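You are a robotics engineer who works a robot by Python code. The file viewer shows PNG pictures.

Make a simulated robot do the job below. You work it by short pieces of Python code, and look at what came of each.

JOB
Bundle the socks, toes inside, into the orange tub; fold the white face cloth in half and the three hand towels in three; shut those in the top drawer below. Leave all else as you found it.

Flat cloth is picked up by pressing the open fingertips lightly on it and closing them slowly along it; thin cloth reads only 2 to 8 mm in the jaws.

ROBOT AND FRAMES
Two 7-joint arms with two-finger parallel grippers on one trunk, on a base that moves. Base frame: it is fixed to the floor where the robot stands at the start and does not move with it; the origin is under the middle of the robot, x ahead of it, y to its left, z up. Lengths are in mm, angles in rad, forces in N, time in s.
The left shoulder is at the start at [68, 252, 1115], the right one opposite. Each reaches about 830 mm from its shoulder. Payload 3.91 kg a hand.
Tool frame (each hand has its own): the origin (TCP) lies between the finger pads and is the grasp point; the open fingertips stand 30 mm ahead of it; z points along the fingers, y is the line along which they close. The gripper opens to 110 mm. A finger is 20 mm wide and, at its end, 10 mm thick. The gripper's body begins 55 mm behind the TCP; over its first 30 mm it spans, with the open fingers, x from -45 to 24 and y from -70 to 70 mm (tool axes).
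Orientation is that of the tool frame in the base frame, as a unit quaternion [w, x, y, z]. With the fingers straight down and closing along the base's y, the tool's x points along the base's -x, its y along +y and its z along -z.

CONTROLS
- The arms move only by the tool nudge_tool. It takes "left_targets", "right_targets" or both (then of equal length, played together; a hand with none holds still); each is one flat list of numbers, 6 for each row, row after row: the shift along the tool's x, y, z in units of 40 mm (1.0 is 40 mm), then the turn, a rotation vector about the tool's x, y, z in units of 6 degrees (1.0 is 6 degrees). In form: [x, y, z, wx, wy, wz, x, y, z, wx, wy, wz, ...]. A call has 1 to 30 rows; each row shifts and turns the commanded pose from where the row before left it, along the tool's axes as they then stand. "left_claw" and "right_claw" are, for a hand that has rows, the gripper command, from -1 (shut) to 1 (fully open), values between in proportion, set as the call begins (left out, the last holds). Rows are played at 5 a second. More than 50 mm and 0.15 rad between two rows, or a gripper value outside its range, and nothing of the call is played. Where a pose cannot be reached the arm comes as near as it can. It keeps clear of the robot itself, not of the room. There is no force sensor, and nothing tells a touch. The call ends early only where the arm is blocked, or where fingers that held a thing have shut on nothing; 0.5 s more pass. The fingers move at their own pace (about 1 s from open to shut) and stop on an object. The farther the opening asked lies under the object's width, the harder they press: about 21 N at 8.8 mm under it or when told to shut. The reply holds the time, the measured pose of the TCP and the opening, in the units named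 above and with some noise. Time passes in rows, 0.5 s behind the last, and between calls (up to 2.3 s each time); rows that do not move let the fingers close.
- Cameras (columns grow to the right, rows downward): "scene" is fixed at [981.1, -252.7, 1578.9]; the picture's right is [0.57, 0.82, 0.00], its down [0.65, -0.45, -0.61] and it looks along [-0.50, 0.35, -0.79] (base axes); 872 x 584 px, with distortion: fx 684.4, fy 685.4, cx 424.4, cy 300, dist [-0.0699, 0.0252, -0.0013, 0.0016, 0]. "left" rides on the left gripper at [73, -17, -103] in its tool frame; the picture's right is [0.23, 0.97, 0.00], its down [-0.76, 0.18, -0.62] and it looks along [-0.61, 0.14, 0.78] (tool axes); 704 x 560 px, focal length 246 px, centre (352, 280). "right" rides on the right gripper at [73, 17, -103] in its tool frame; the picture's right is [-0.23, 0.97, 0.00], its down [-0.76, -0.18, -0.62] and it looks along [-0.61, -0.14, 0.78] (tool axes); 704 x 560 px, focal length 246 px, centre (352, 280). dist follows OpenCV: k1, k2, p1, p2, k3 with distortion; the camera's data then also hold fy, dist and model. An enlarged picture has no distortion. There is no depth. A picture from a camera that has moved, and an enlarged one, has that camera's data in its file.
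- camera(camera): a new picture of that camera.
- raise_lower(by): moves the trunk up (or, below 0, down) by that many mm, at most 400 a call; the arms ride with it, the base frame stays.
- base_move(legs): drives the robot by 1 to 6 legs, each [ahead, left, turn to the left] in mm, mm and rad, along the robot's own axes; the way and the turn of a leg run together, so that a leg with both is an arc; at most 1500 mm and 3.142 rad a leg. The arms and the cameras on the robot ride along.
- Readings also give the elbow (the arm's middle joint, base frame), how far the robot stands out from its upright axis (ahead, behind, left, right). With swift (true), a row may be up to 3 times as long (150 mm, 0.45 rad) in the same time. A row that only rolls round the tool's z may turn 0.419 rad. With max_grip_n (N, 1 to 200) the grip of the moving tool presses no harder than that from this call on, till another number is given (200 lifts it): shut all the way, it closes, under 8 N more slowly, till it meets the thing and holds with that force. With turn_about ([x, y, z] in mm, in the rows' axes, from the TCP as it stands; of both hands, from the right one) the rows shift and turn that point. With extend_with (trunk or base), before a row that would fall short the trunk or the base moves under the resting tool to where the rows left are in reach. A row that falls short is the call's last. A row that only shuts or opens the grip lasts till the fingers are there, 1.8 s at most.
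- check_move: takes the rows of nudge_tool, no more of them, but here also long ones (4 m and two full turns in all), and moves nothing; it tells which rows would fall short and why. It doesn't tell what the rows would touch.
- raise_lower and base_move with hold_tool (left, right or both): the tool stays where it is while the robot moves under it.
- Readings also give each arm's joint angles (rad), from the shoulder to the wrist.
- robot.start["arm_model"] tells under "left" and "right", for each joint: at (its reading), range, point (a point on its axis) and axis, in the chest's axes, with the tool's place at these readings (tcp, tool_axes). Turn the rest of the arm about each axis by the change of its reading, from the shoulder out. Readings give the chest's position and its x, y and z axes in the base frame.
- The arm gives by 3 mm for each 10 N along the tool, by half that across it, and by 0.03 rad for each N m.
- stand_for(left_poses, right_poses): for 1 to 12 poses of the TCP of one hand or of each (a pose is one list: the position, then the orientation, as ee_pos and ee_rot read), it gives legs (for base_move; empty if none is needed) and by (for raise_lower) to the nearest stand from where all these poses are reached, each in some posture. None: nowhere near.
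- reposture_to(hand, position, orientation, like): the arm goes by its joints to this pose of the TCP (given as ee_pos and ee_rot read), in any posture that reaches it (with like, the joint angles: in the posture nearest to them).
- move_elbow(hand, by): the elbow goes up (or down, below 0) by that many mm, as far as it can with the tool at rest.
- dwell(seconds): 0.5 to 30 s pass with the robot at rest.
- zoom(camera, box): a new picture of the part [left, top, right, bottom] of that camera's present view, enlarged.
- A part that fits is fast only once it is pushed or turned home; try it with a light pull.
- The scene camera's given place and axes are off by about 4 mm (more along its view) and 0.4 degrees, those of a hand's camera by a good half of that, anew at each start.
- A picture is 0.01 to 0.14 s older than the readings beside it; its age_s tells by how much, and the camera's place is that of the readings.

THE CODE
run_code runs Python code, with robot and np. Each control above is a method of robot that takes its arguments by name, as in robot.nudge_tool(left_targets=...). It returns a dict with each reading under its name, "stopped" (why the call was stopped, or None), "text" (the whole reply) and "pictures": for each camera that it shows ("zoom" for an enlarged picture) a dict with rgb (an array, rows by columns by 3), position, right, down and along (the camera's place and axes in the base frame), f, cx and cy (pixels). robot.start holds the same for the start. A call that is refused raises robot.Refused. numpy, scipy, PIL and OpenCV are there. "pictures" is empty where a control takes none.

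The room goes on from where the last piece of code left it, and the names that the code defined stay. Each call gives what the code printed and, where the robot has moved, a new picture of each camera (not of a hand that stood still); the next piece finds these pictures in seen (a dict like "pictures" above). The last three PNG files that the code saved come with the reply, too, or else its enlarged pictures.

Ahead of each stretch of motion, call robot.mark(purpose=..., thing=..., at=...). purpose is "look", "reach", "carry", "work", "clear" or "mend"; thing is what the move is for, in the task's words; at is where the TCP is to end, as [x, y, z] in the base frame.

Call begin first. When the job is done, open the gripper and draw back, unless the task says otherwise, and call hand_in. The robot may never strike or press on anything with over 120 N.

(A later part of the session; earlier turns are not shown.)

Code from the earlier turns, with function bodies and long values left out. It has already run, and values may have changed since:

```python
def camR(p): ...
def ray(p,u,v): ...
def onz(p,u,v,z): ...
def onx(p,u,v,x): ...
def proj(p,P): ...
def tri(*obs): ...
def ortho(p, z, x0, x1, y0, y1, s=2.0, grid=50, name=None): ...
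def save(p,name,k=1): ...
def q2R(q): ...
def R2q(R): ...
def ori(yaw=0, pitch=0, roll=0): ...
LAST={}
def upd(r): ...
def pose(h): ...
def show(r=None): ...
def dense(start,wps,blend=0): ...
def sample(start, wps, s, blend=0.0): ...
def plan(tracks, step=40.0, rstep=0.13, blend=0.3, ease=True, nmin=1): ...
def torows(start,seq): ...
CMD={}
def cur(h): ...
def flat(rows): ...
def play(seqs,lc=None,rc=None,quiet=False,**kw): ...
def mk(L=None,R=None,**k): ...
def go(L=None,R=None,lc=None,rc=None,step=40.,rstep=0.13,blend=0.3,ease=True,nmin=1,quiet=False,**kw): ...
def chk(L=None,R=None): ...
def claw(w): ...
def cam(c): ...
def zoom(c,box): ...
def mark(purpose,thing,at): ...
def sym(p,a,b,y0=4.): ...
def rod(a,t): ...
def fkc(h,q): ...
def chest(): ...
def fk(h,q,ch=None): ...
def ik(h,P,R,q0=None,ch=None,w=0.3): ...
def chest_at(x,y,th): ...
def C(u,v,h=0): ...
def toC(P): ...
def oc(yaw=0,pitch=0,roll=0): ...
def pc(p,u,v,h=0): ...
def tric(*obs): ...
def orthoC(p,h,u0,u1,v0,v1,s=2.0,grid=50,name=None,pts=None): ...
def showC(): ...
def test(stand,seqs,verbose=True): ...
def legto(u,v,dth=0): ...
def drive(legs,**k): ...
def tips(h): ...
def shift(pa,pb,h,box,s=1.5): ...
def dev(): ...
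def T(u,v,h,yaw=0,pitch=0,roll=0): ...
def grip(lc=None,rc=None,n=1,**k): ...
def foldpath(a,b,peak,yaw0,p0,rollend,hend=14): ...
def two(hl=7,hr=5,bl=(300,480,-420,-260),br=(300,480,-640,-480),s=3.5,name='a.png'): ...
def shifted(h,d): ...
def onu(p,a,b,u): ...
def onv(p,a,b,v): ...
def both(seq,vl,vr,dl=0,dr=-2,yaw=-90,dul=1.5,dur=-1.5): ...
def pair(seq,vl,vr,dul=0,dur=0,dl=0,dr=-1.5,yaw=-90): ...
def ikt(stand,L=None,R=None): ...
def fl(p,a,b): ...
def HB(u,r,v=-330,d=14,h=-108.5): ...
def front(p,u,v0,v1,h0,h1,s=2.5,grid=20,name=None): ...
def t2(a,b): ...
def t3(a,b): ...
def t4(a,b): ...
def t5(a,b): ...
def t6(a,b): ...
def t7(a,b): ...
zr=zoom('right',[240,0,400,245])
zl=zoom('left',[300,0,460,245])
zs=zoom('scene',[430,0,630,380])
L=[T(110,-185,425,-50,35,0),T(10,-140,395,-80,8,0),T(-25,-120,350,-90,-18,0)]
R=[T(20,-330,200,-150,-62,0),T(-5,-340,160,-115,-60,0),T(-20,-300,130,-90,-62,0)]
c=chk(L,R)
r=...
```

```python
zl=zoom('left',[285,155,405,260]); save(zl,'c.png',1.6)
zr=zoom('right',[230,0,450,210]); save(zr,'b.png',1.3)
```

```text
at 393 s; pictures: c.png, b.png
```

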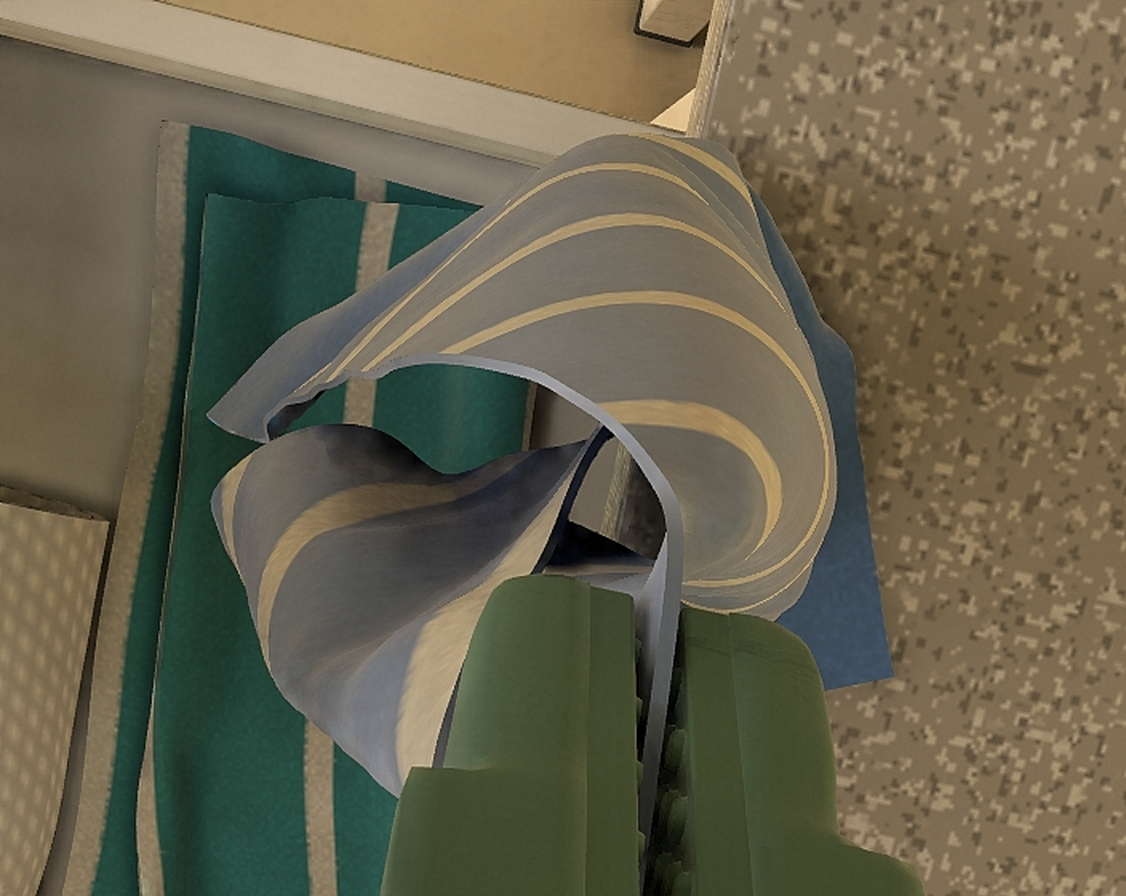

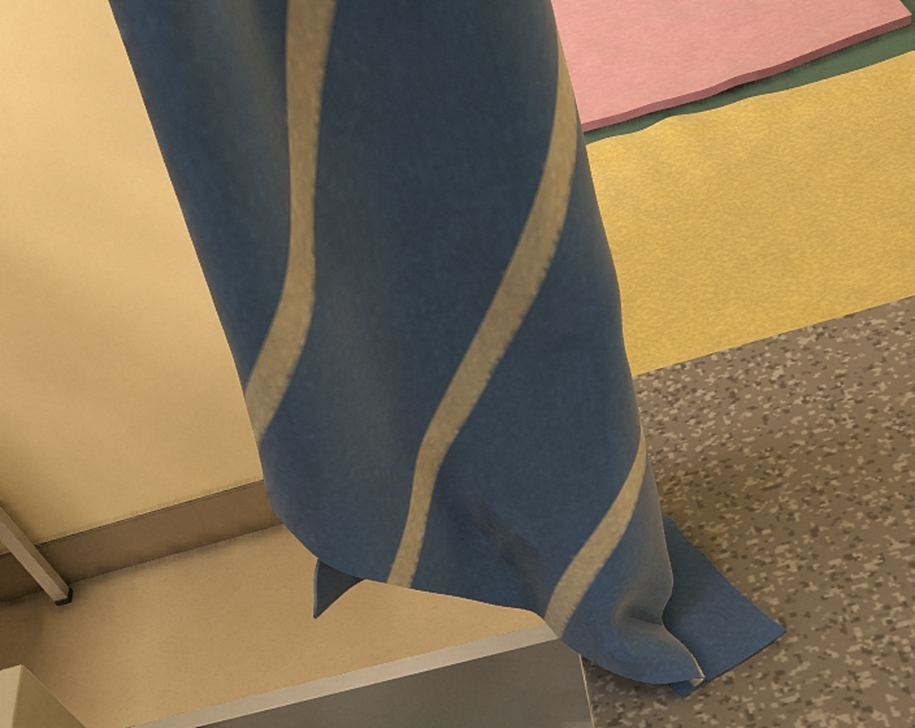

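```python
a,b=1.6,1.3
def t8(p,q): return tric((zl,p[0]/a,p[1]/a),(zr,q[0]/b,q[1]/b))
print('fold low',t8((212,497),(263,462)),t8((225,475),(275,510)))
print('stripe2 at fold',t8((222,540),(252,415)))
print('Pa',t8((207,415),(315,617)),'Pb',t8((893,677),(787,631)))
for h in(60,80,100,120): print(h,[pc(zl,x/a,y/a,h).round(0)[:2].tolist() for x,y in[(212,497),(250,447),(345,425),(445,472),(605,430),(270,440),(330,380)]])
s=cam('scene')
print('s3 edge',tric((s,417,163),(zr,400/b,582/b)),'s4 edge',tric((s,437,191),(zr,557/b,622/b)))
zs=zoom('scene',[370,20,520,260]); save(zs,'a.png',1.4)
```

```text
fold low (array([ -78.6, -142.8,  105.2]), [0.7, 0.7]) (array([ -80.3, -140.9,   89. ]), [1.4, 1.4])
stripe2 at fold (array([ -74.2, -147.5,  121. ]), [0.8, 0.8])
Pa (array([ -88.4, -135.1,   41.9]), [0.1, 0.1]) Pb (array([  74.6, -161.8,   10.6]), [0.6, 0.6])
60 [[-83.0, -149.0], [-77.0, -138.0], [-60.0, -129.0], [-39.0, -134.0], [-9.0, -119.0], [-74.0, -135.0], [-64.0, -122.0]]
80 [[-82.0, -146.0], [-76.0, -136.0], [-59.0, -128.0], [-39.0, -132.0], [-10.0, -118.0], [-73.0, -133.0], [-63.0, -120.0]]
100 [[-80.0, -144.0], [-74.0, -133.0], [-58.0, -126.0], [-39.0, -130.0], [-12.0, -116.0], [-71.0, -131.0], [-62.0, -119.0]]
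120 [[-78.0, -141.0], [-73.0, -131.0], [-58.0, -124.0], [-39.0, -128.0], [-14.0, -115.0], [-70.0, -129.0], [-62.0, -117.0]]
s3 edge (array([ -50.5, -152.1,   59.4]), [2.1, 2.1]) s4 edge (array([  -4.1, -159.7,   40.2]), [2.1, 2.1])
at 393 s; pictures: a.png
```

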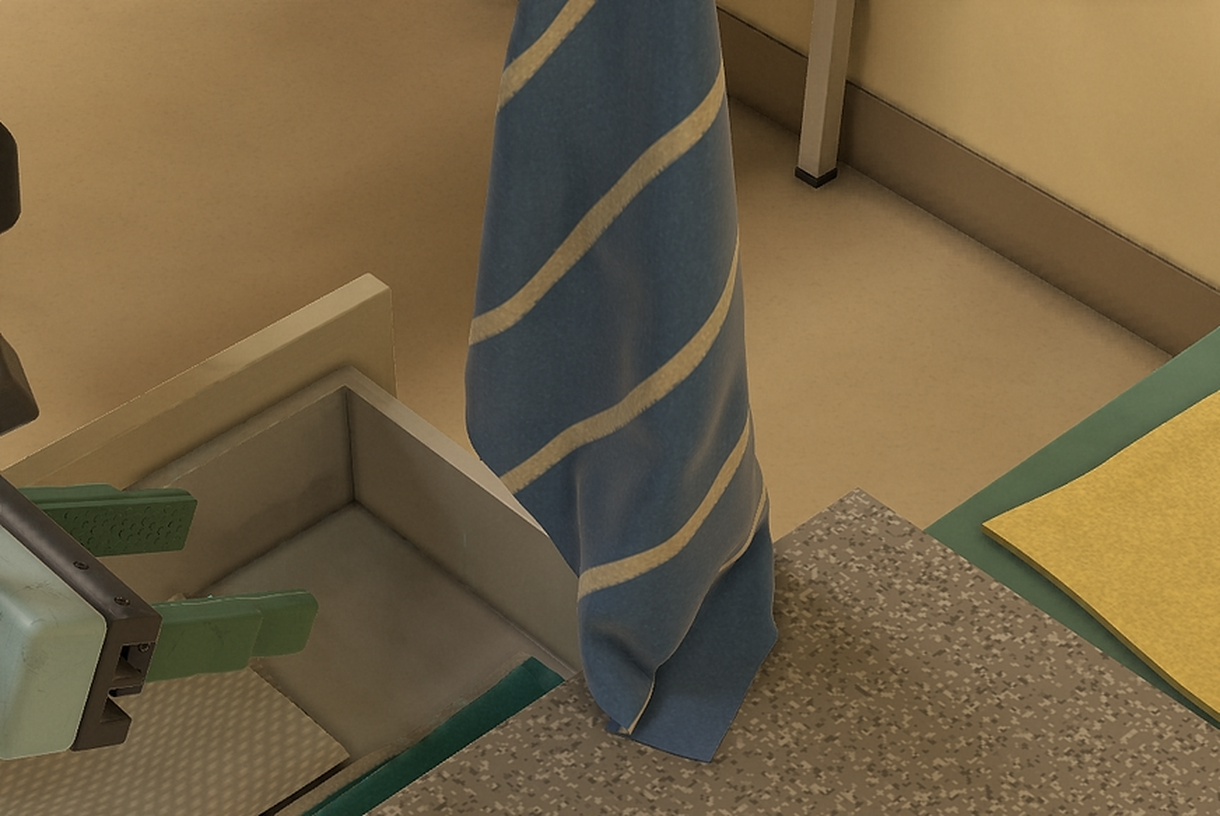

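```python
L=[T(95,-150,372,-68,-14,20)]
R=[T(-25,-225,135,-140,-70,0)]
c=chk(L,R)
if 'every row' in c['text']:
    mark('reach','blue hand towel',R[-1][0])
    r=go(L,R,lc=-1,rc=claw(32),step=20,rstep=0.11,quiet=True); showC(); print(dev())
    zr=zoom('right',[230,60,470,270]); save(zr,'b.png',1.3)
    zl=zoom('left',[270,100,450,260]); save(zl,'c.png',1.3)
    zs=zoom('scene',[380,30,620,340]); save(zs,'a.png',1.3)
```

```text
right hand would fall short: row 1 (row 1: joint 5 at its end (1 is at the shoulder); short by 15.0 mm and 0.157 rad; another posture of the arm reaches the last pose; with extend_with the robot looks for a place from which the rows are in reach)
at 393 s; pictures: scene
```

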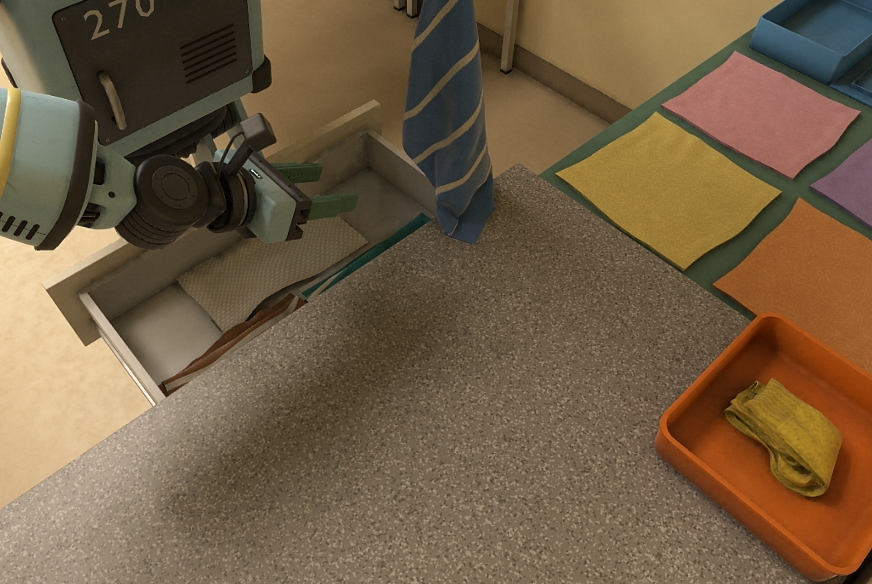

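```python
show()
L=[T(95,-150,372,-68,-14,20)]
R=[T(-12,-218,160,-140,-52,0)]
c=chk(L+[L[0],T(10,-95,345,-80,35,20)],R+[T(48,-172,118,-140,-52,0),T(10,-305,235,-90,0,10)])
if 'every row' in c['text']:
    mark('reach','blue hand towel',R[-1][0])
    r=go(L,R,lc=-1,rc=claw(32),step=20,rstep=0.11,quiet=True); showC(); print(dev())
    zr=zoom('right',[230,60,470,270]); save(zr,'b.png',1.3)
    zl=zoom('left',[270,100,450,260]); save(zl,'c.png',1.3)
    zs=zoom('scene',[380,30,620,340]); save(zs,'a.png',1.3)
```

```text
left [ 418.8  162.4 1288.3] z [-0.04  0.3  -0.95] y [0.99 0.14 0.  ] w 2.0 q [2.525, 0.478, -1.869, 1.614, 2.049, -1.885, -0.539] elb [221.8, 334.2, 1436.9]
right [ 450.5  -32.3 1053.1] z [-0.12  0.88 -0.47] y [0.99 0.13 0.  ] w 56.3 q [2.178, 0.497, -2.386, 1.864, -2.571, -0.391, 0.963] elb [377.9, -424.9, 1330.0]
t 391.1 stopped None base [16.9, -80.0, 0.134] chest [19.5, -76.9, 1242.3] trunk [-490.0, 24.0]
every row is in reach
left TCP [  87.2 -160.2  400.3] tip [  94.2 -150.1  372.9] w 2.0
right TCP [ -31.2 -233.1  179.5] tip [ -13.  -217.9  161.2] w 32.3
base [-457.1 -315.6] -0.002
{'left': array([-0.8,  0. ,  0.9]), 'right': array([-1.1,  0.1,  1. ])}
at 396 s; pictures: scene, right, left, b.png, c.png, a.png
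```

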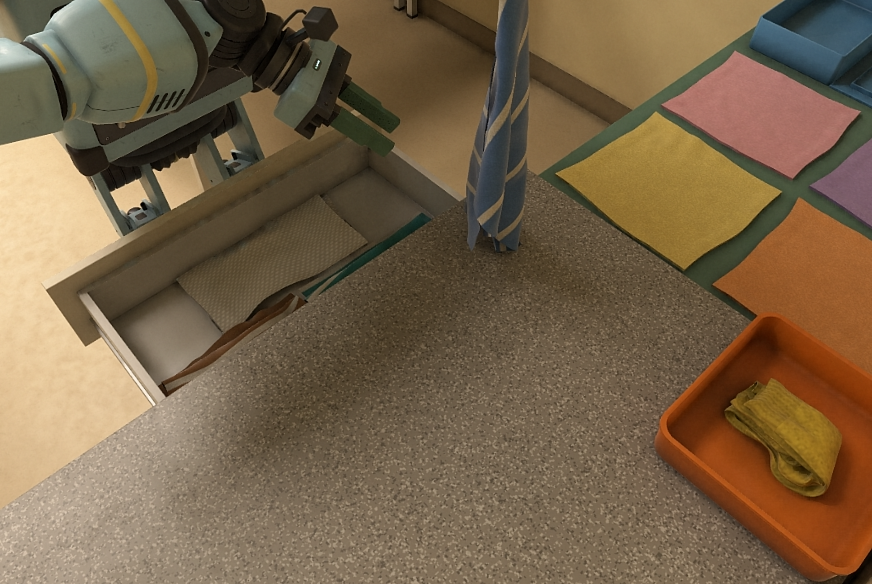

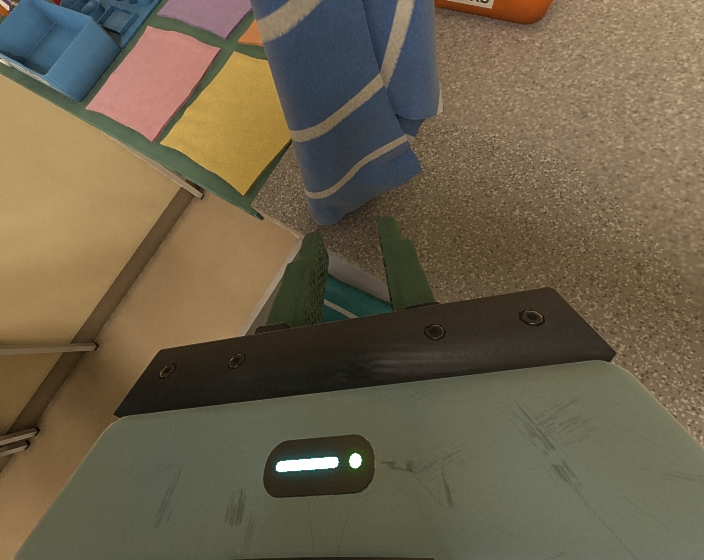

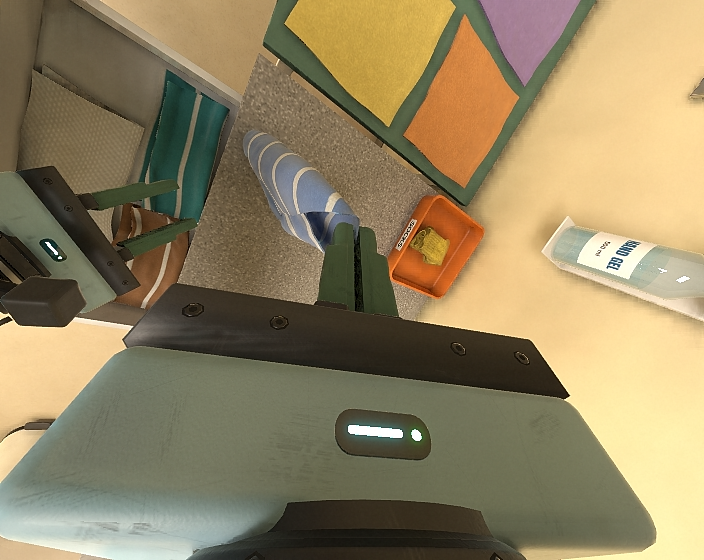

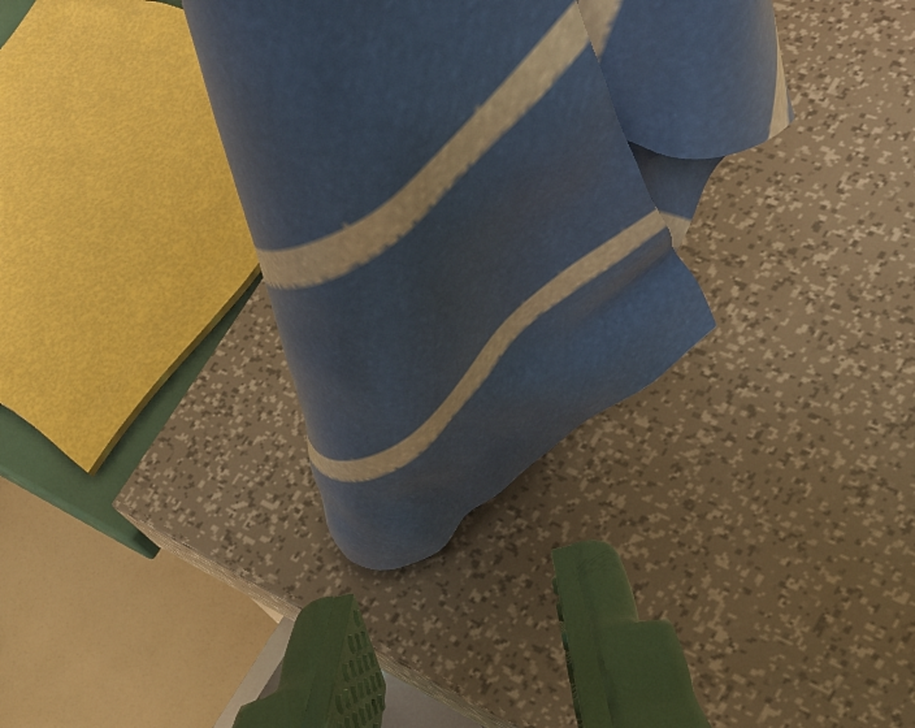

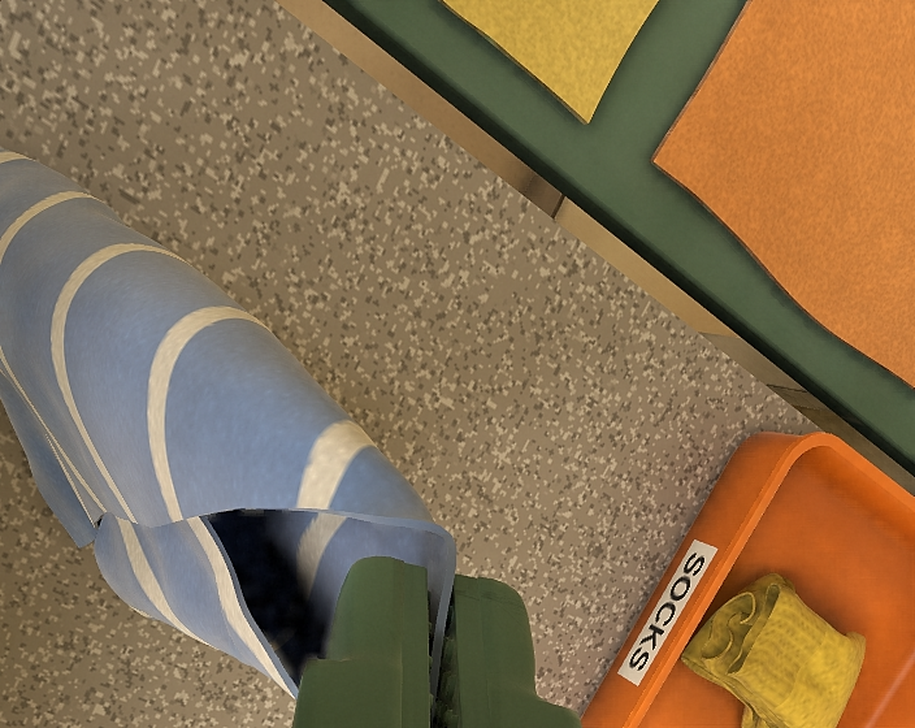

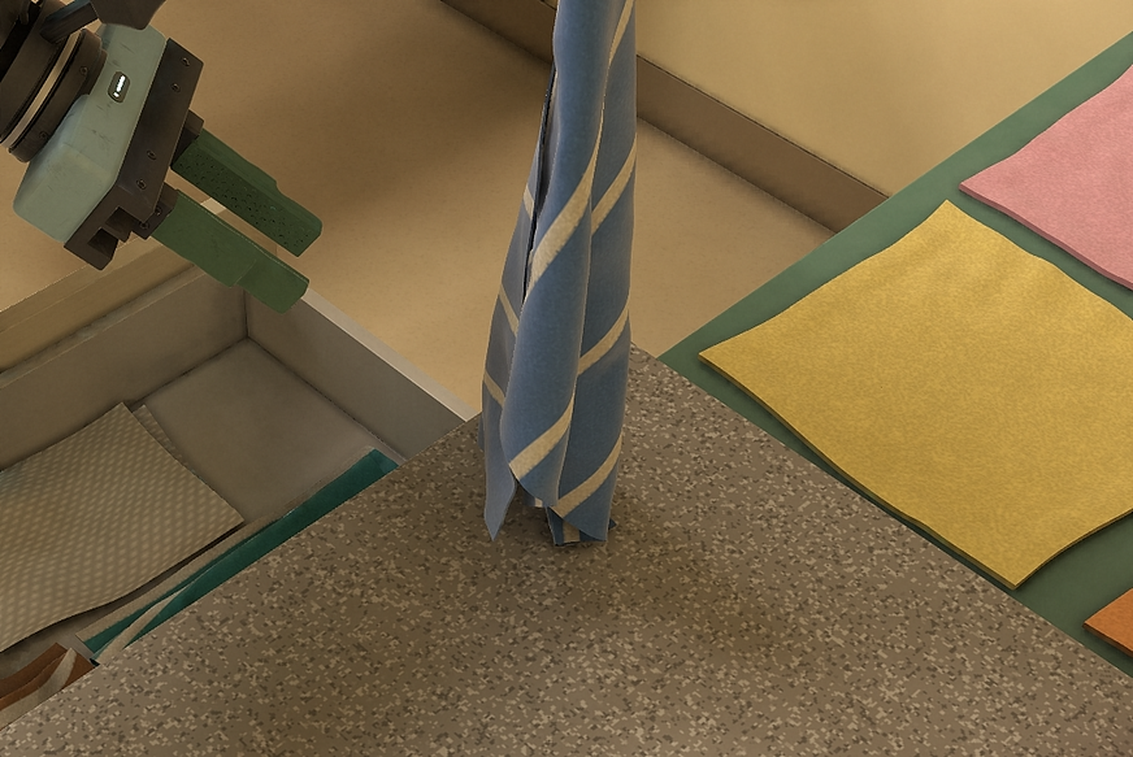

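```python
m=1.3
def t9(p,q): return tric((zr,p[0]/m,p[1]/m),(zs,q[0]/m,q[1]/m))
print('Pa',t9((715,325),(493,541)),tric((zr,715/m,325/m),(zl,88/m,546/m)))
print('s5 edge',tric((zr,662/m,218/m),(zl,100/m,515/m)))
print('s4 edge',tric((zr,585/m,25/m),(zl,128/m,517/m)))
print('fold low',t9((690,158),(530,498)),'s3',t9((780,132),(515,470)))
print('hem pts',[pc(zr,x/m,y/m,h).round(0).tolist() for x,y,h in[(600,412,50),(600,412,40),(465,512,30),(465,512,20),(385,570,5)]])
```

```text
Pa (array([ 119.2, -210.8,   75. ]), [9.0, 9.0]) (array([ 110.2, -206.2,   92. ]), [1.2, 1.2])
s5 edge (array([ 103.4, -190.5,  126.7]), [2.8, 2.8])
s4 edge (array([  98.5, -178.6,  172.7]), [0.6, 0.6])
fold low (array([ 130.7, -197.2,  110.3]), [13.5, 13.5]) s3 (array([ 128.3, -213.9,  130.9]), [6.0, 6.0])
hem pts [[100.0, -176.0, 50.0], [106.0, -173.0, 40.0], [57.0, -145.0, 30.0], [61.0, -141.0, 20.0], [32.0, -118.0, 5.0]]
at 396 s; pictures: none, as the robot has not moved
```

```python
zr=zoom('right',[300,30,480,230]); save(zr,'b.png',1.3)
zl=zoom('left',[240,150,380,270]); save(zl,'c.png',1.3)
zs=zoom('scene',[420,130,580,280]); save(zs,'a.png',1.3)
```

```text
at 397 s; pictures: b.png, c.png, a.png
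```

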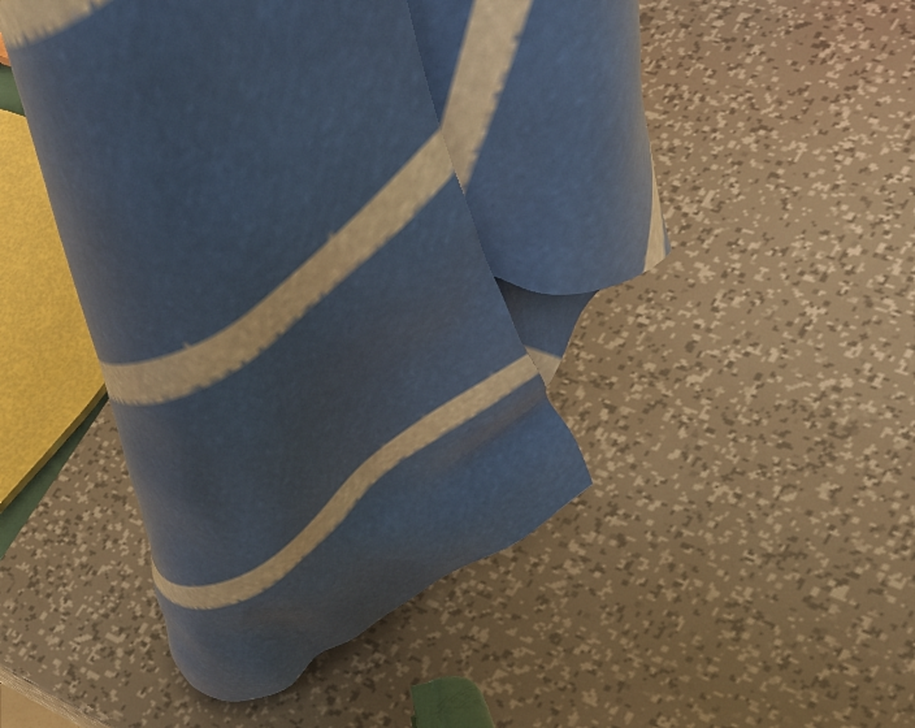

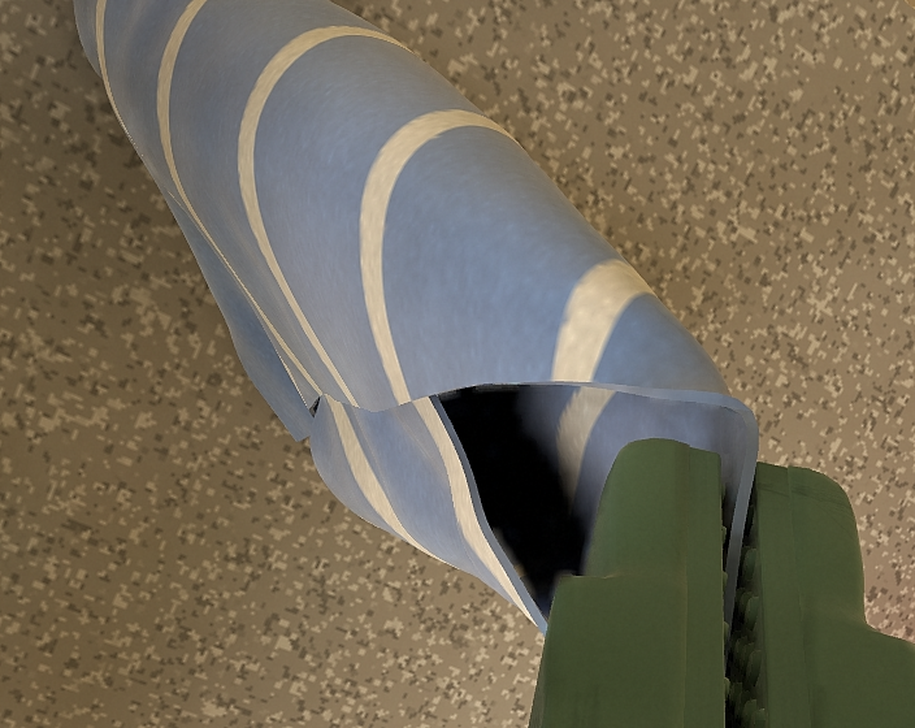

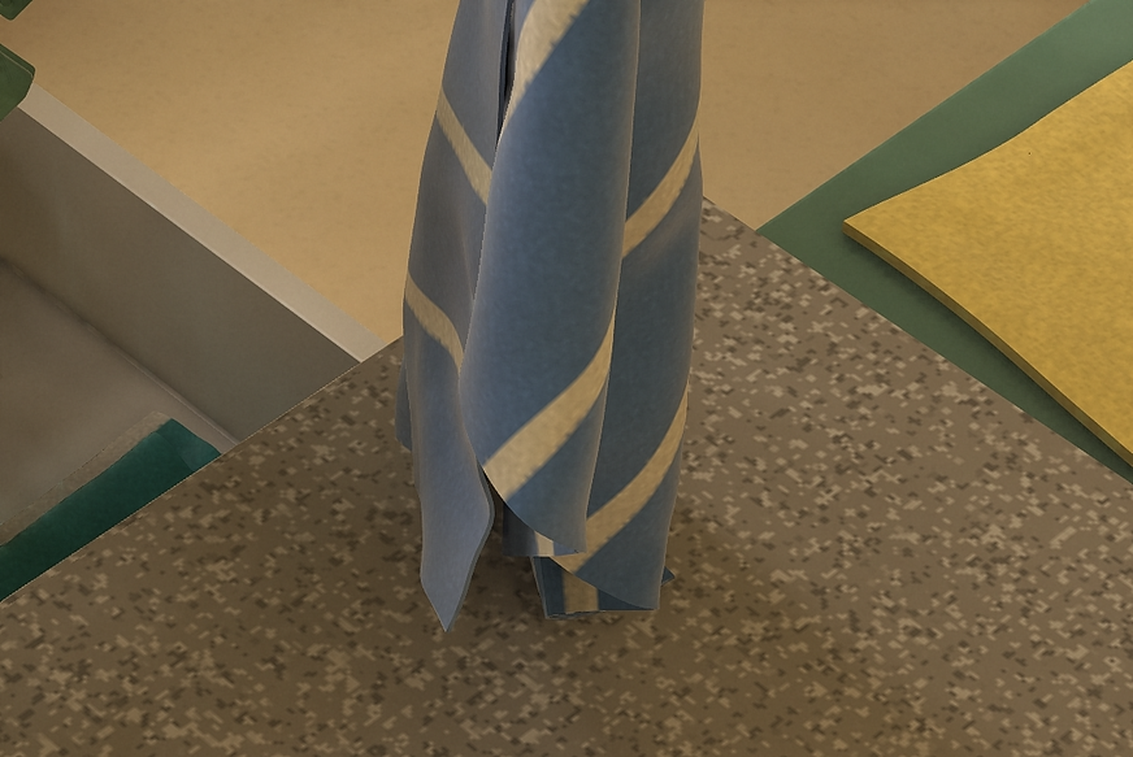

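```python
A=(zr,592/m,482/m);B=(zl,298/m,441/m);S=(zs,447/m,630/m)
print(tric(A,B),tric(A,S),tric(B,S),tric(A,B,S))
print('kink',tric((zr,548/m,400/m),(zs,490/m,520/m)),tric((zr,548/m,400/m),(zl,311/m,418/m)))
print('hem',tric((zr,510/m,547/m),(zl,243/m,365/m)),tric((zr,510/m,547/m),(zs,422/m,582/m)))
for h in(60,70,80,90): print(h,pc(*A,h).round(0),pc(*B,h).round(0),pc(*S,h).round(0))
```

```text
(array([ 122.2, -208.6,   69.3]), [1.8, 1.8]) (array([ 122.4, -209.5,   64.3]), [3.4, 3.4]) (array([ 123.5, -212. ,   64.2]), [1.7, 1.7]) (array([ 123.2, -210.1,   65. ]), [3.7, 1.4, 3.4])
kink (array([ 120.2, -195.1,   90.7]), [4.0, 4.0]) (array([ 115.2, -196.1,  101.6]), [1.7, 1.7])
hem (array([ 100.9, -195.8,   60.6]), [3.1, 3.1]) (array([ 100.9, -195.3,   53.1]), [3.7, 3.7])
60 [ 128. -205.   60.] [ 126. -212.   60.] [ 120. -211.   60.]
70 [ 120. -208.   70.] [ 123. -210.   70.] [ 126. -217.   70.]
80 [ 113. -210.   80.] [ 121. -208.   80.] [ 132. -224.   80.]
90 [ 106. -213.   90.] [ 119. -206.   90.] [ 137. -231.   90.]
at 397 s; pictures: none, as the robot has not moved
```

```python
R=[T(55,-268,125,-112,-58,0),T(106,-250,96,-88,-62,0),T(107,-218,80,-88,-62,0)]
c=chk(R=R+[T(107,-191,66,-88,-62,0)])
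if 'every row' in c['text']:
    mark('reach','blue hand towel',T(107,-191,66,-88,-62,0)[0])
    r=go(R=R,rc=claw(56),step=25,rstep=0.13,quiet=True); showC(); print(dev())
    zr=zoom('right',[250,80,470,290]); save(zr,'b.png',1.3)
    zs=zoom('scene',[390,150,570,320]); save(zs,'a.png',1.3)
```

```text
every row is in reach
left TCP [  87.2 -161.   400.3] tip [  94.3 -150.8  373. ] w 2.0
right TCP [ 107.6 -243.9   95.3] tip [ 106.6 -217.4   81.3] w 56.3
base [-457.2 -315.7] -0.002
{'left': array([-0.8, -0.8,  0.9]), 'right': array([-0.3,  0.6,  1.2])}
at 399 s; pictures: scene, right, b.png, a.png
```

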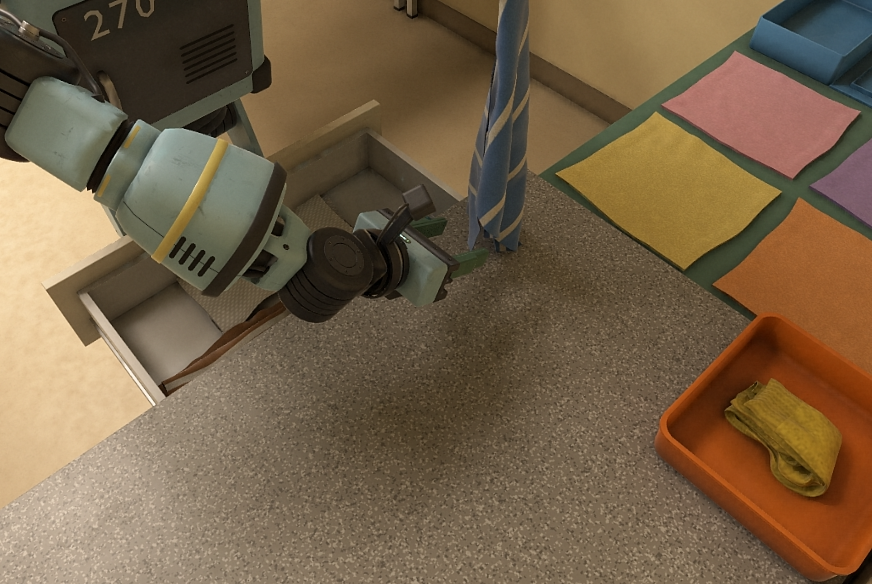

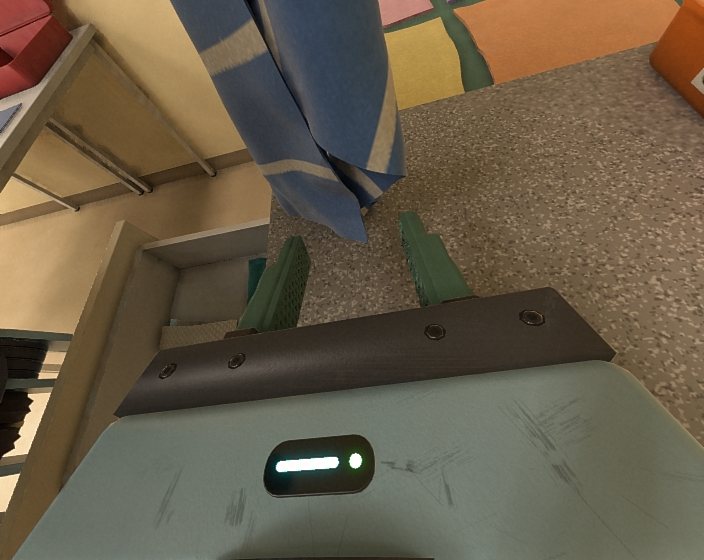

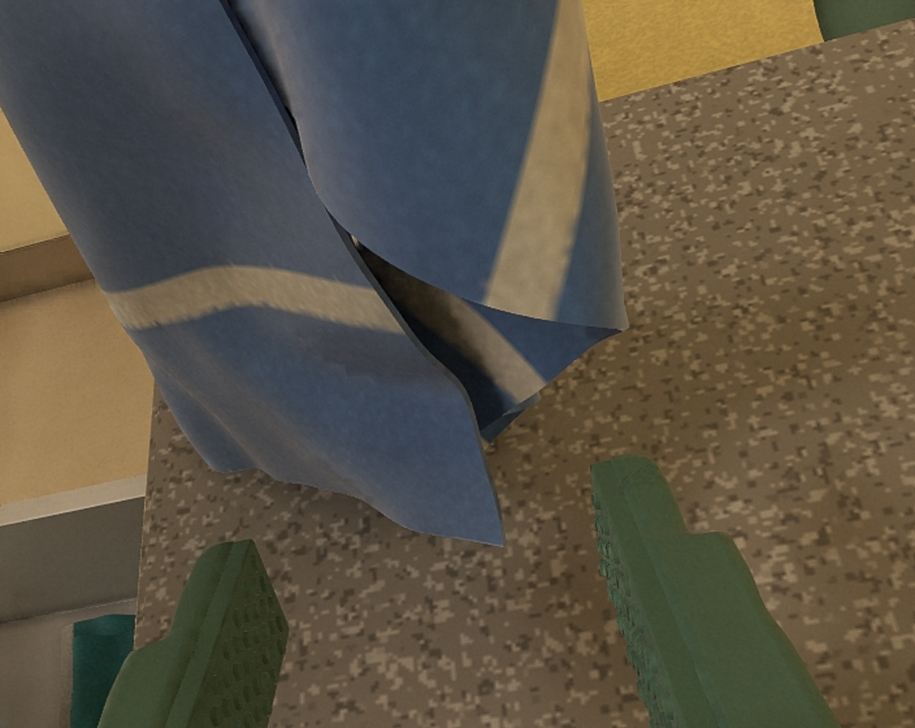

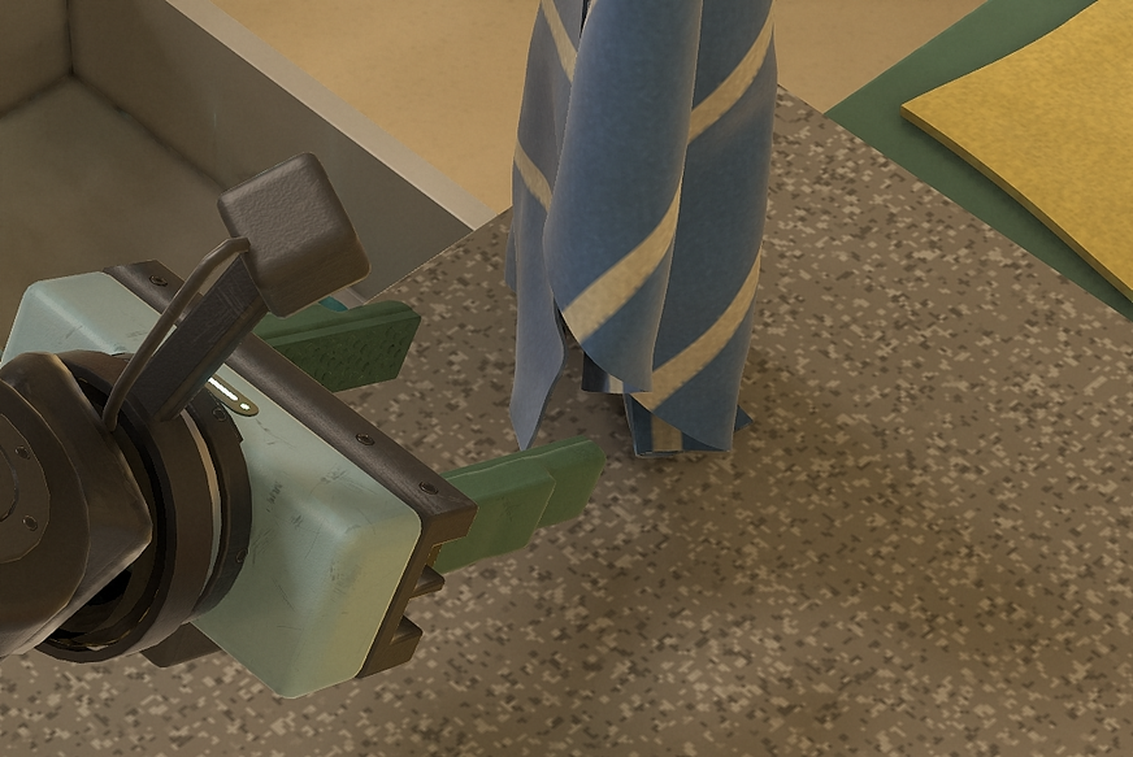

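```python
P,e=tric(A,(zr,503/m,545/m)); print(P,e,tric((zs,524/m,448/m),(zr,503/m,545/m)))
go(R=[T(P[0]-12,P[1]+21,P[2]+1,-88,-62,0)],step=14,quiet=True)
grip(rc=-1,max_grip_n=20); showC()
zr=zoom('right',[250,100,470,310]); save(zr,'b.png',1.2)
```

```text
[ 119.2 -208.6   70.3] [1.0, 1.0] (array([ 119.3, -218. ,   76.7]), [3.4, 3.4])
grip 2.0 2.4 None 401.5
left TCP [  87.2 -160.9  400.3] tip [  94.2 -150.7  373. ] w 2.0
right TCP [ 107.7 -213.    87.1] tip [ 106.7 -186.5   73.1] w 2.4
base [-457.1 -315.6] -0.002
at 402 s; pictures: scene, right, b.png
```

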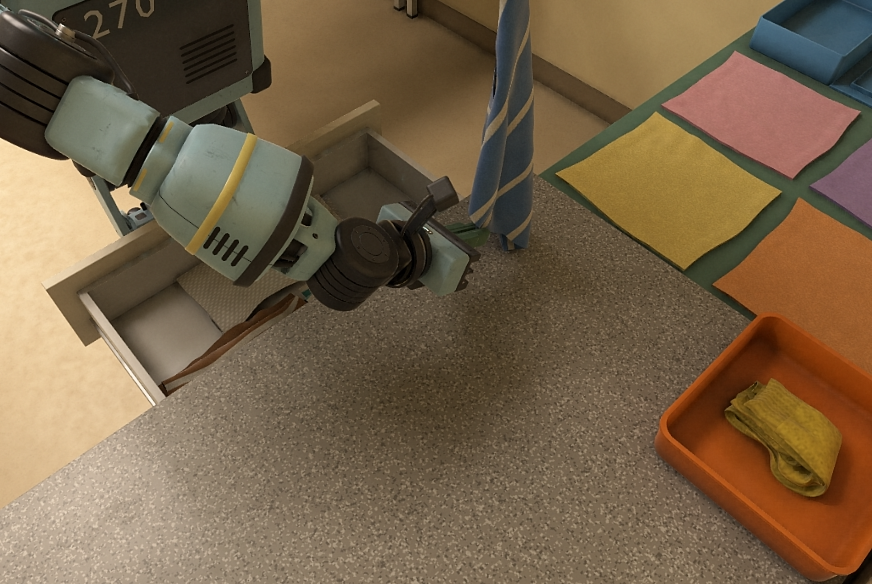

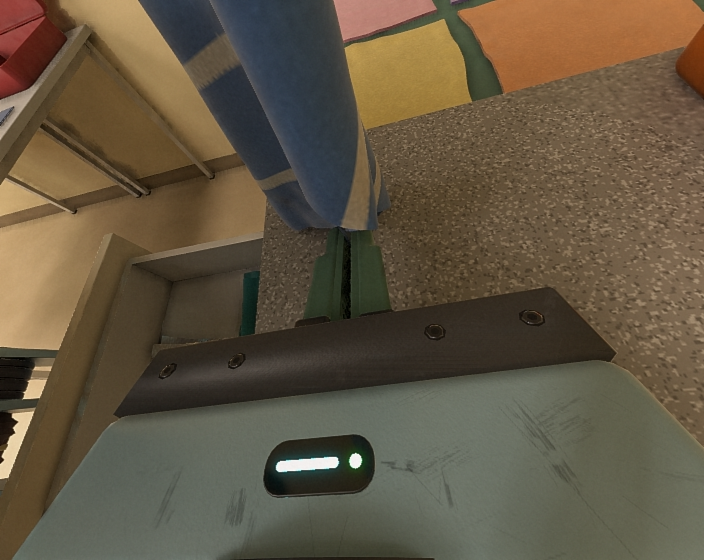

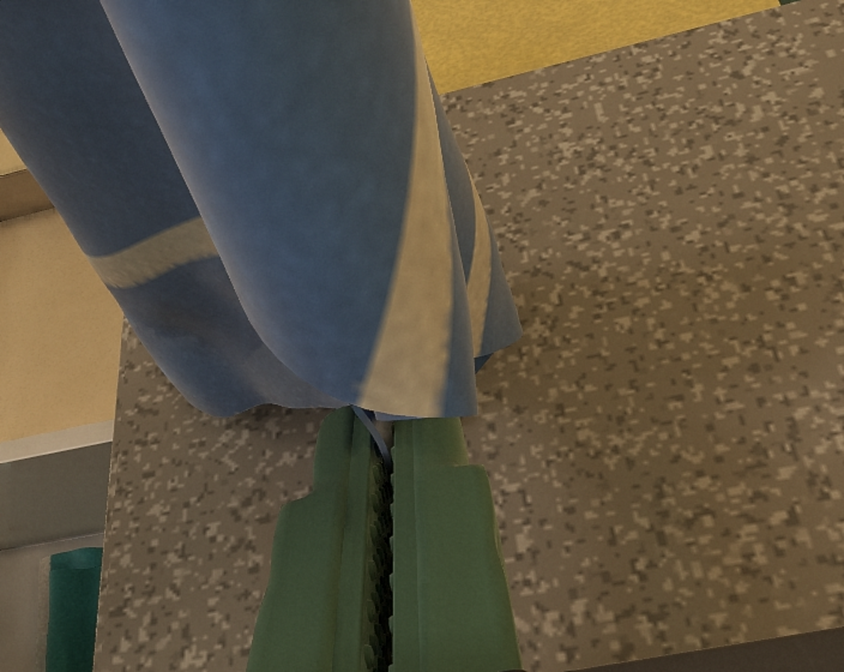

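```python
L=[T(150,-205,365,-75,0,30),T(230,-285,322,-85,14,42),T(283,-350,265,-90,25,50)]
R=[T(5,-235,110,-115,-52,0),T(-25,-300,180,-145,-30,0),T(-20,-350,265,-172,-8,0)]
c=chk(L,R)
if 'every row' in c['text']:
    mark('work','blue hand towel',L[-1][0])
    r=go(L,R,step=28,rstep=0.13,quiet=True); showC(); print(dev())
    s=cam('scene'); save(s,'s.png',1.5)
```

```text
every row is in reach
left TCP [ 258.1 -343.   284.1] tip [ 281.1 -351.3  266.8] w 2.0
right TCP [ -24.6 -350.5  295.7] tip [ -20.4 -349.8  266. ] w 2.4
base [-457.2 -315.6] -0.002
{'left': array([-1.9, -1.2,  1.6]), 'right': array([-0.5,  0.1,  1. ])}
at 406 s; pictures: scene, right, left, s.png
```

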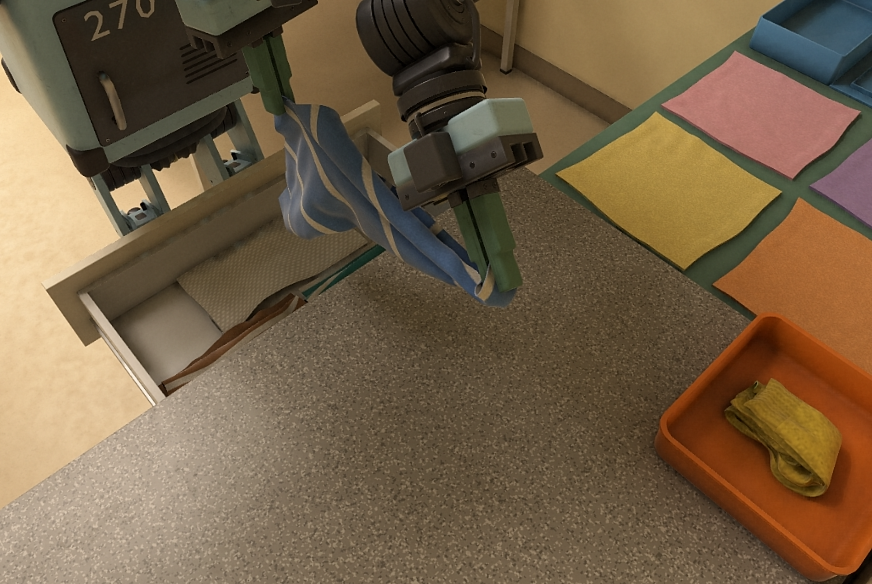

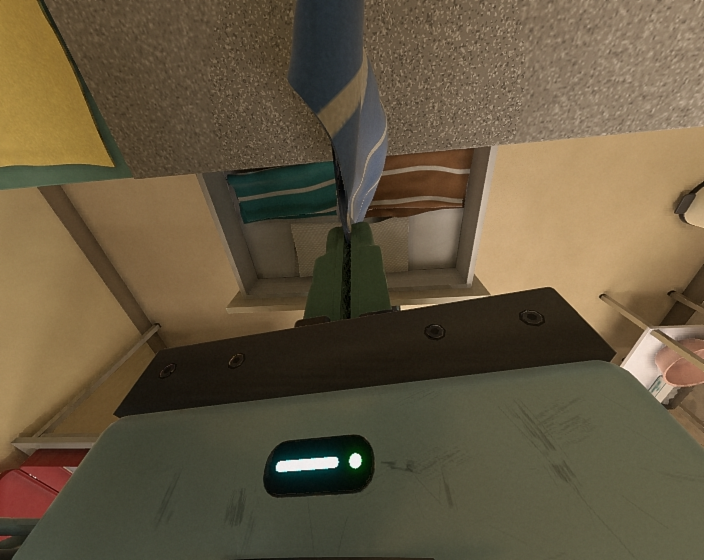

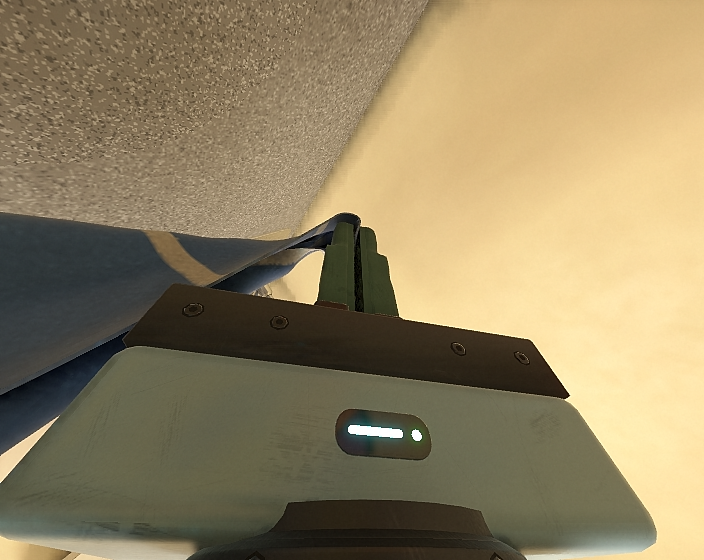

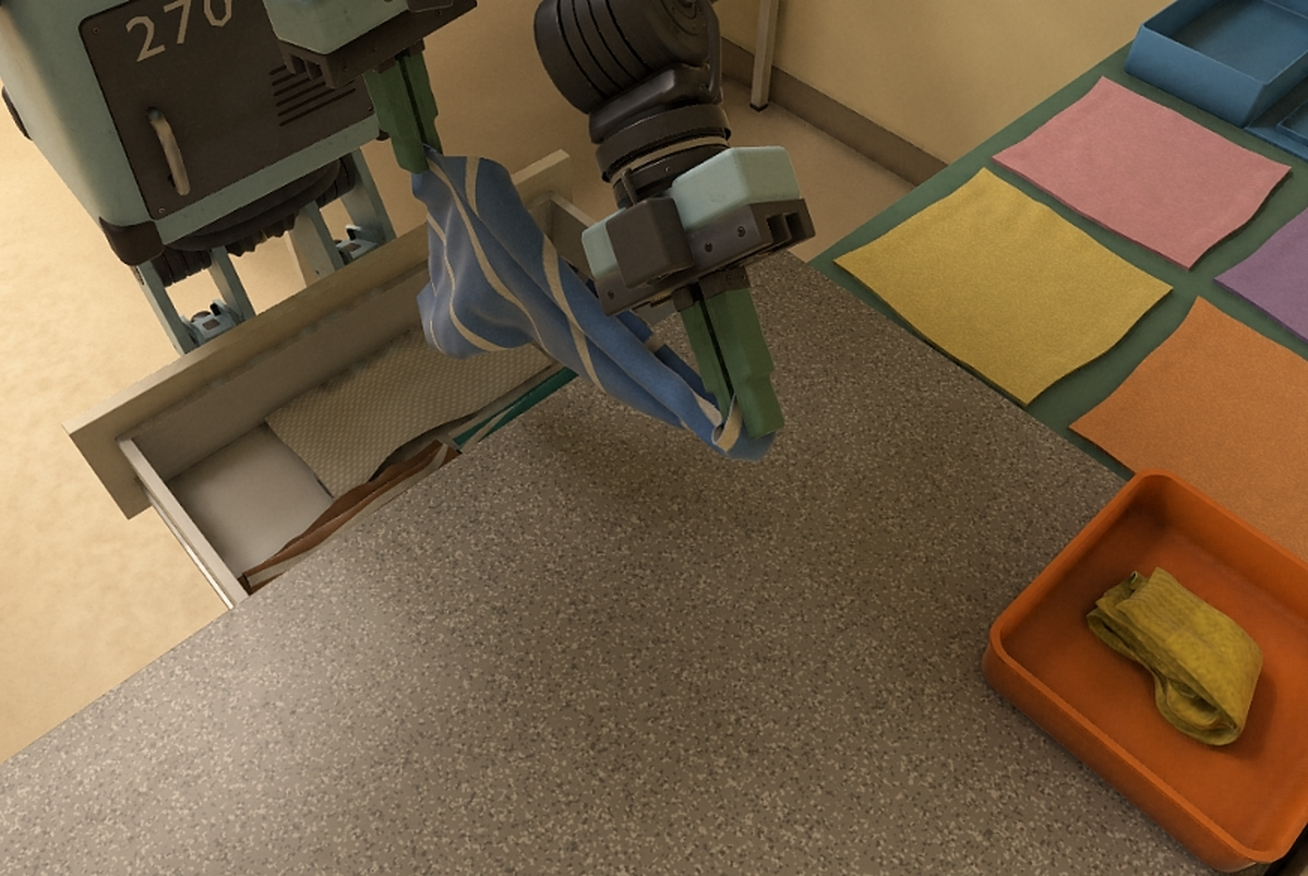

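```python
import inspect
showC()
p=cam('scene'); save(p,'s.png',1)
p=cam('left'); save(p,'l.png',1)
p=cam('right'); save(p,'r.png',1)
```

```text
left TCP [ 258.1 -343.   284.1] tip [ 281.1 -351.3  266.8] w 2.0
right TCP [ -24.6 -350.5  295.7] tip [ -20.4 -349.8  266. ] w 2.4
base [-457.2 -315.6] -0.002
at 408 s; pictures: s.png, l.png, r.png
```

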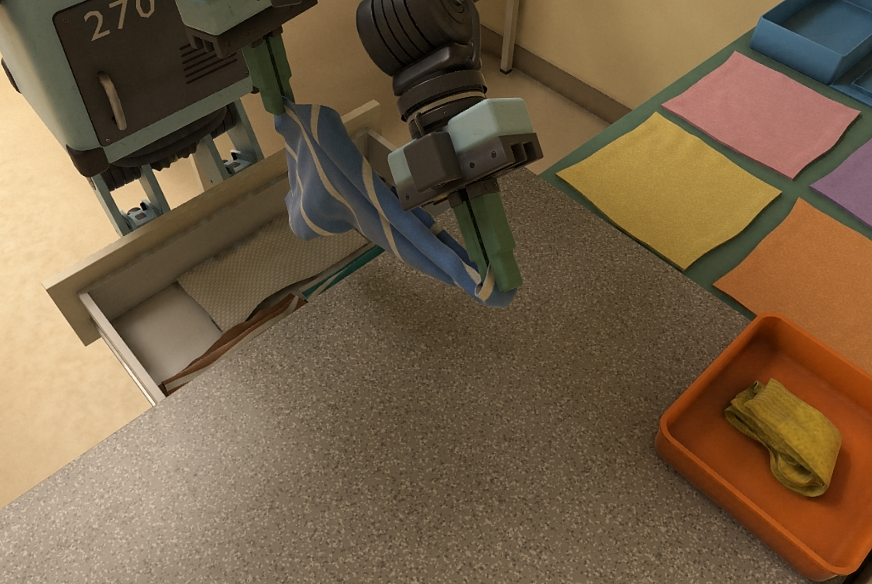

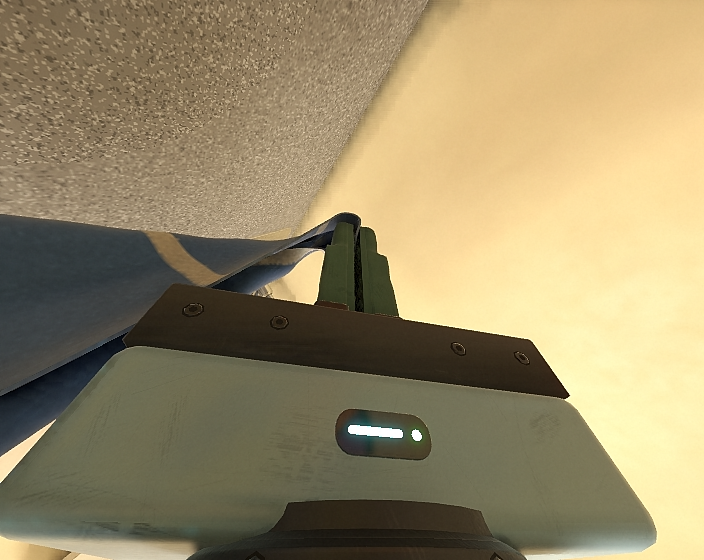

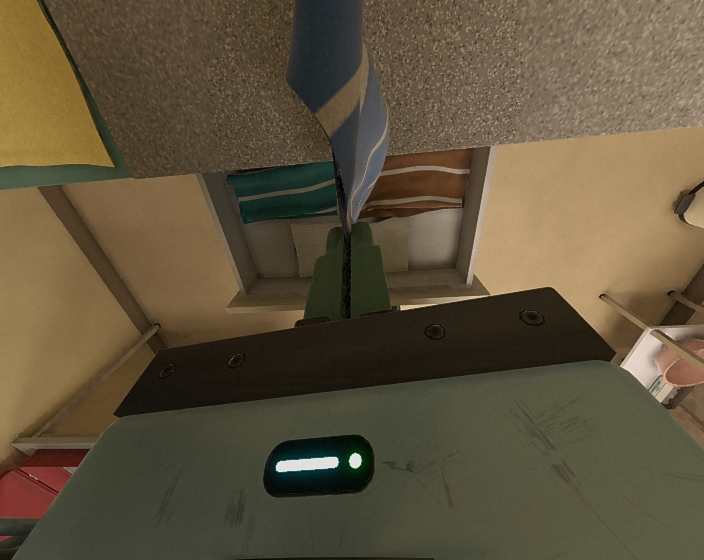

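```python
p=zoom('scene',[250,70,560,330]); save(p,'s.png',1)
p=zoom('left',[0,150,400,470]); save(p,'l.png',1)
p=zoom('right',[210,0,500,260]); save(p,'r.png',1)
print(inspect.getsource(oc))
```

```text
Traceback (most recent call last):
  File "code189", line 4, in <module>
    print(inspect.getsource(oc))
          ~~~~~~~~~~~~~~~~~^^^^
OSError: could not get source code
at 408 s; pictures: s.png, l.png, r.png
```

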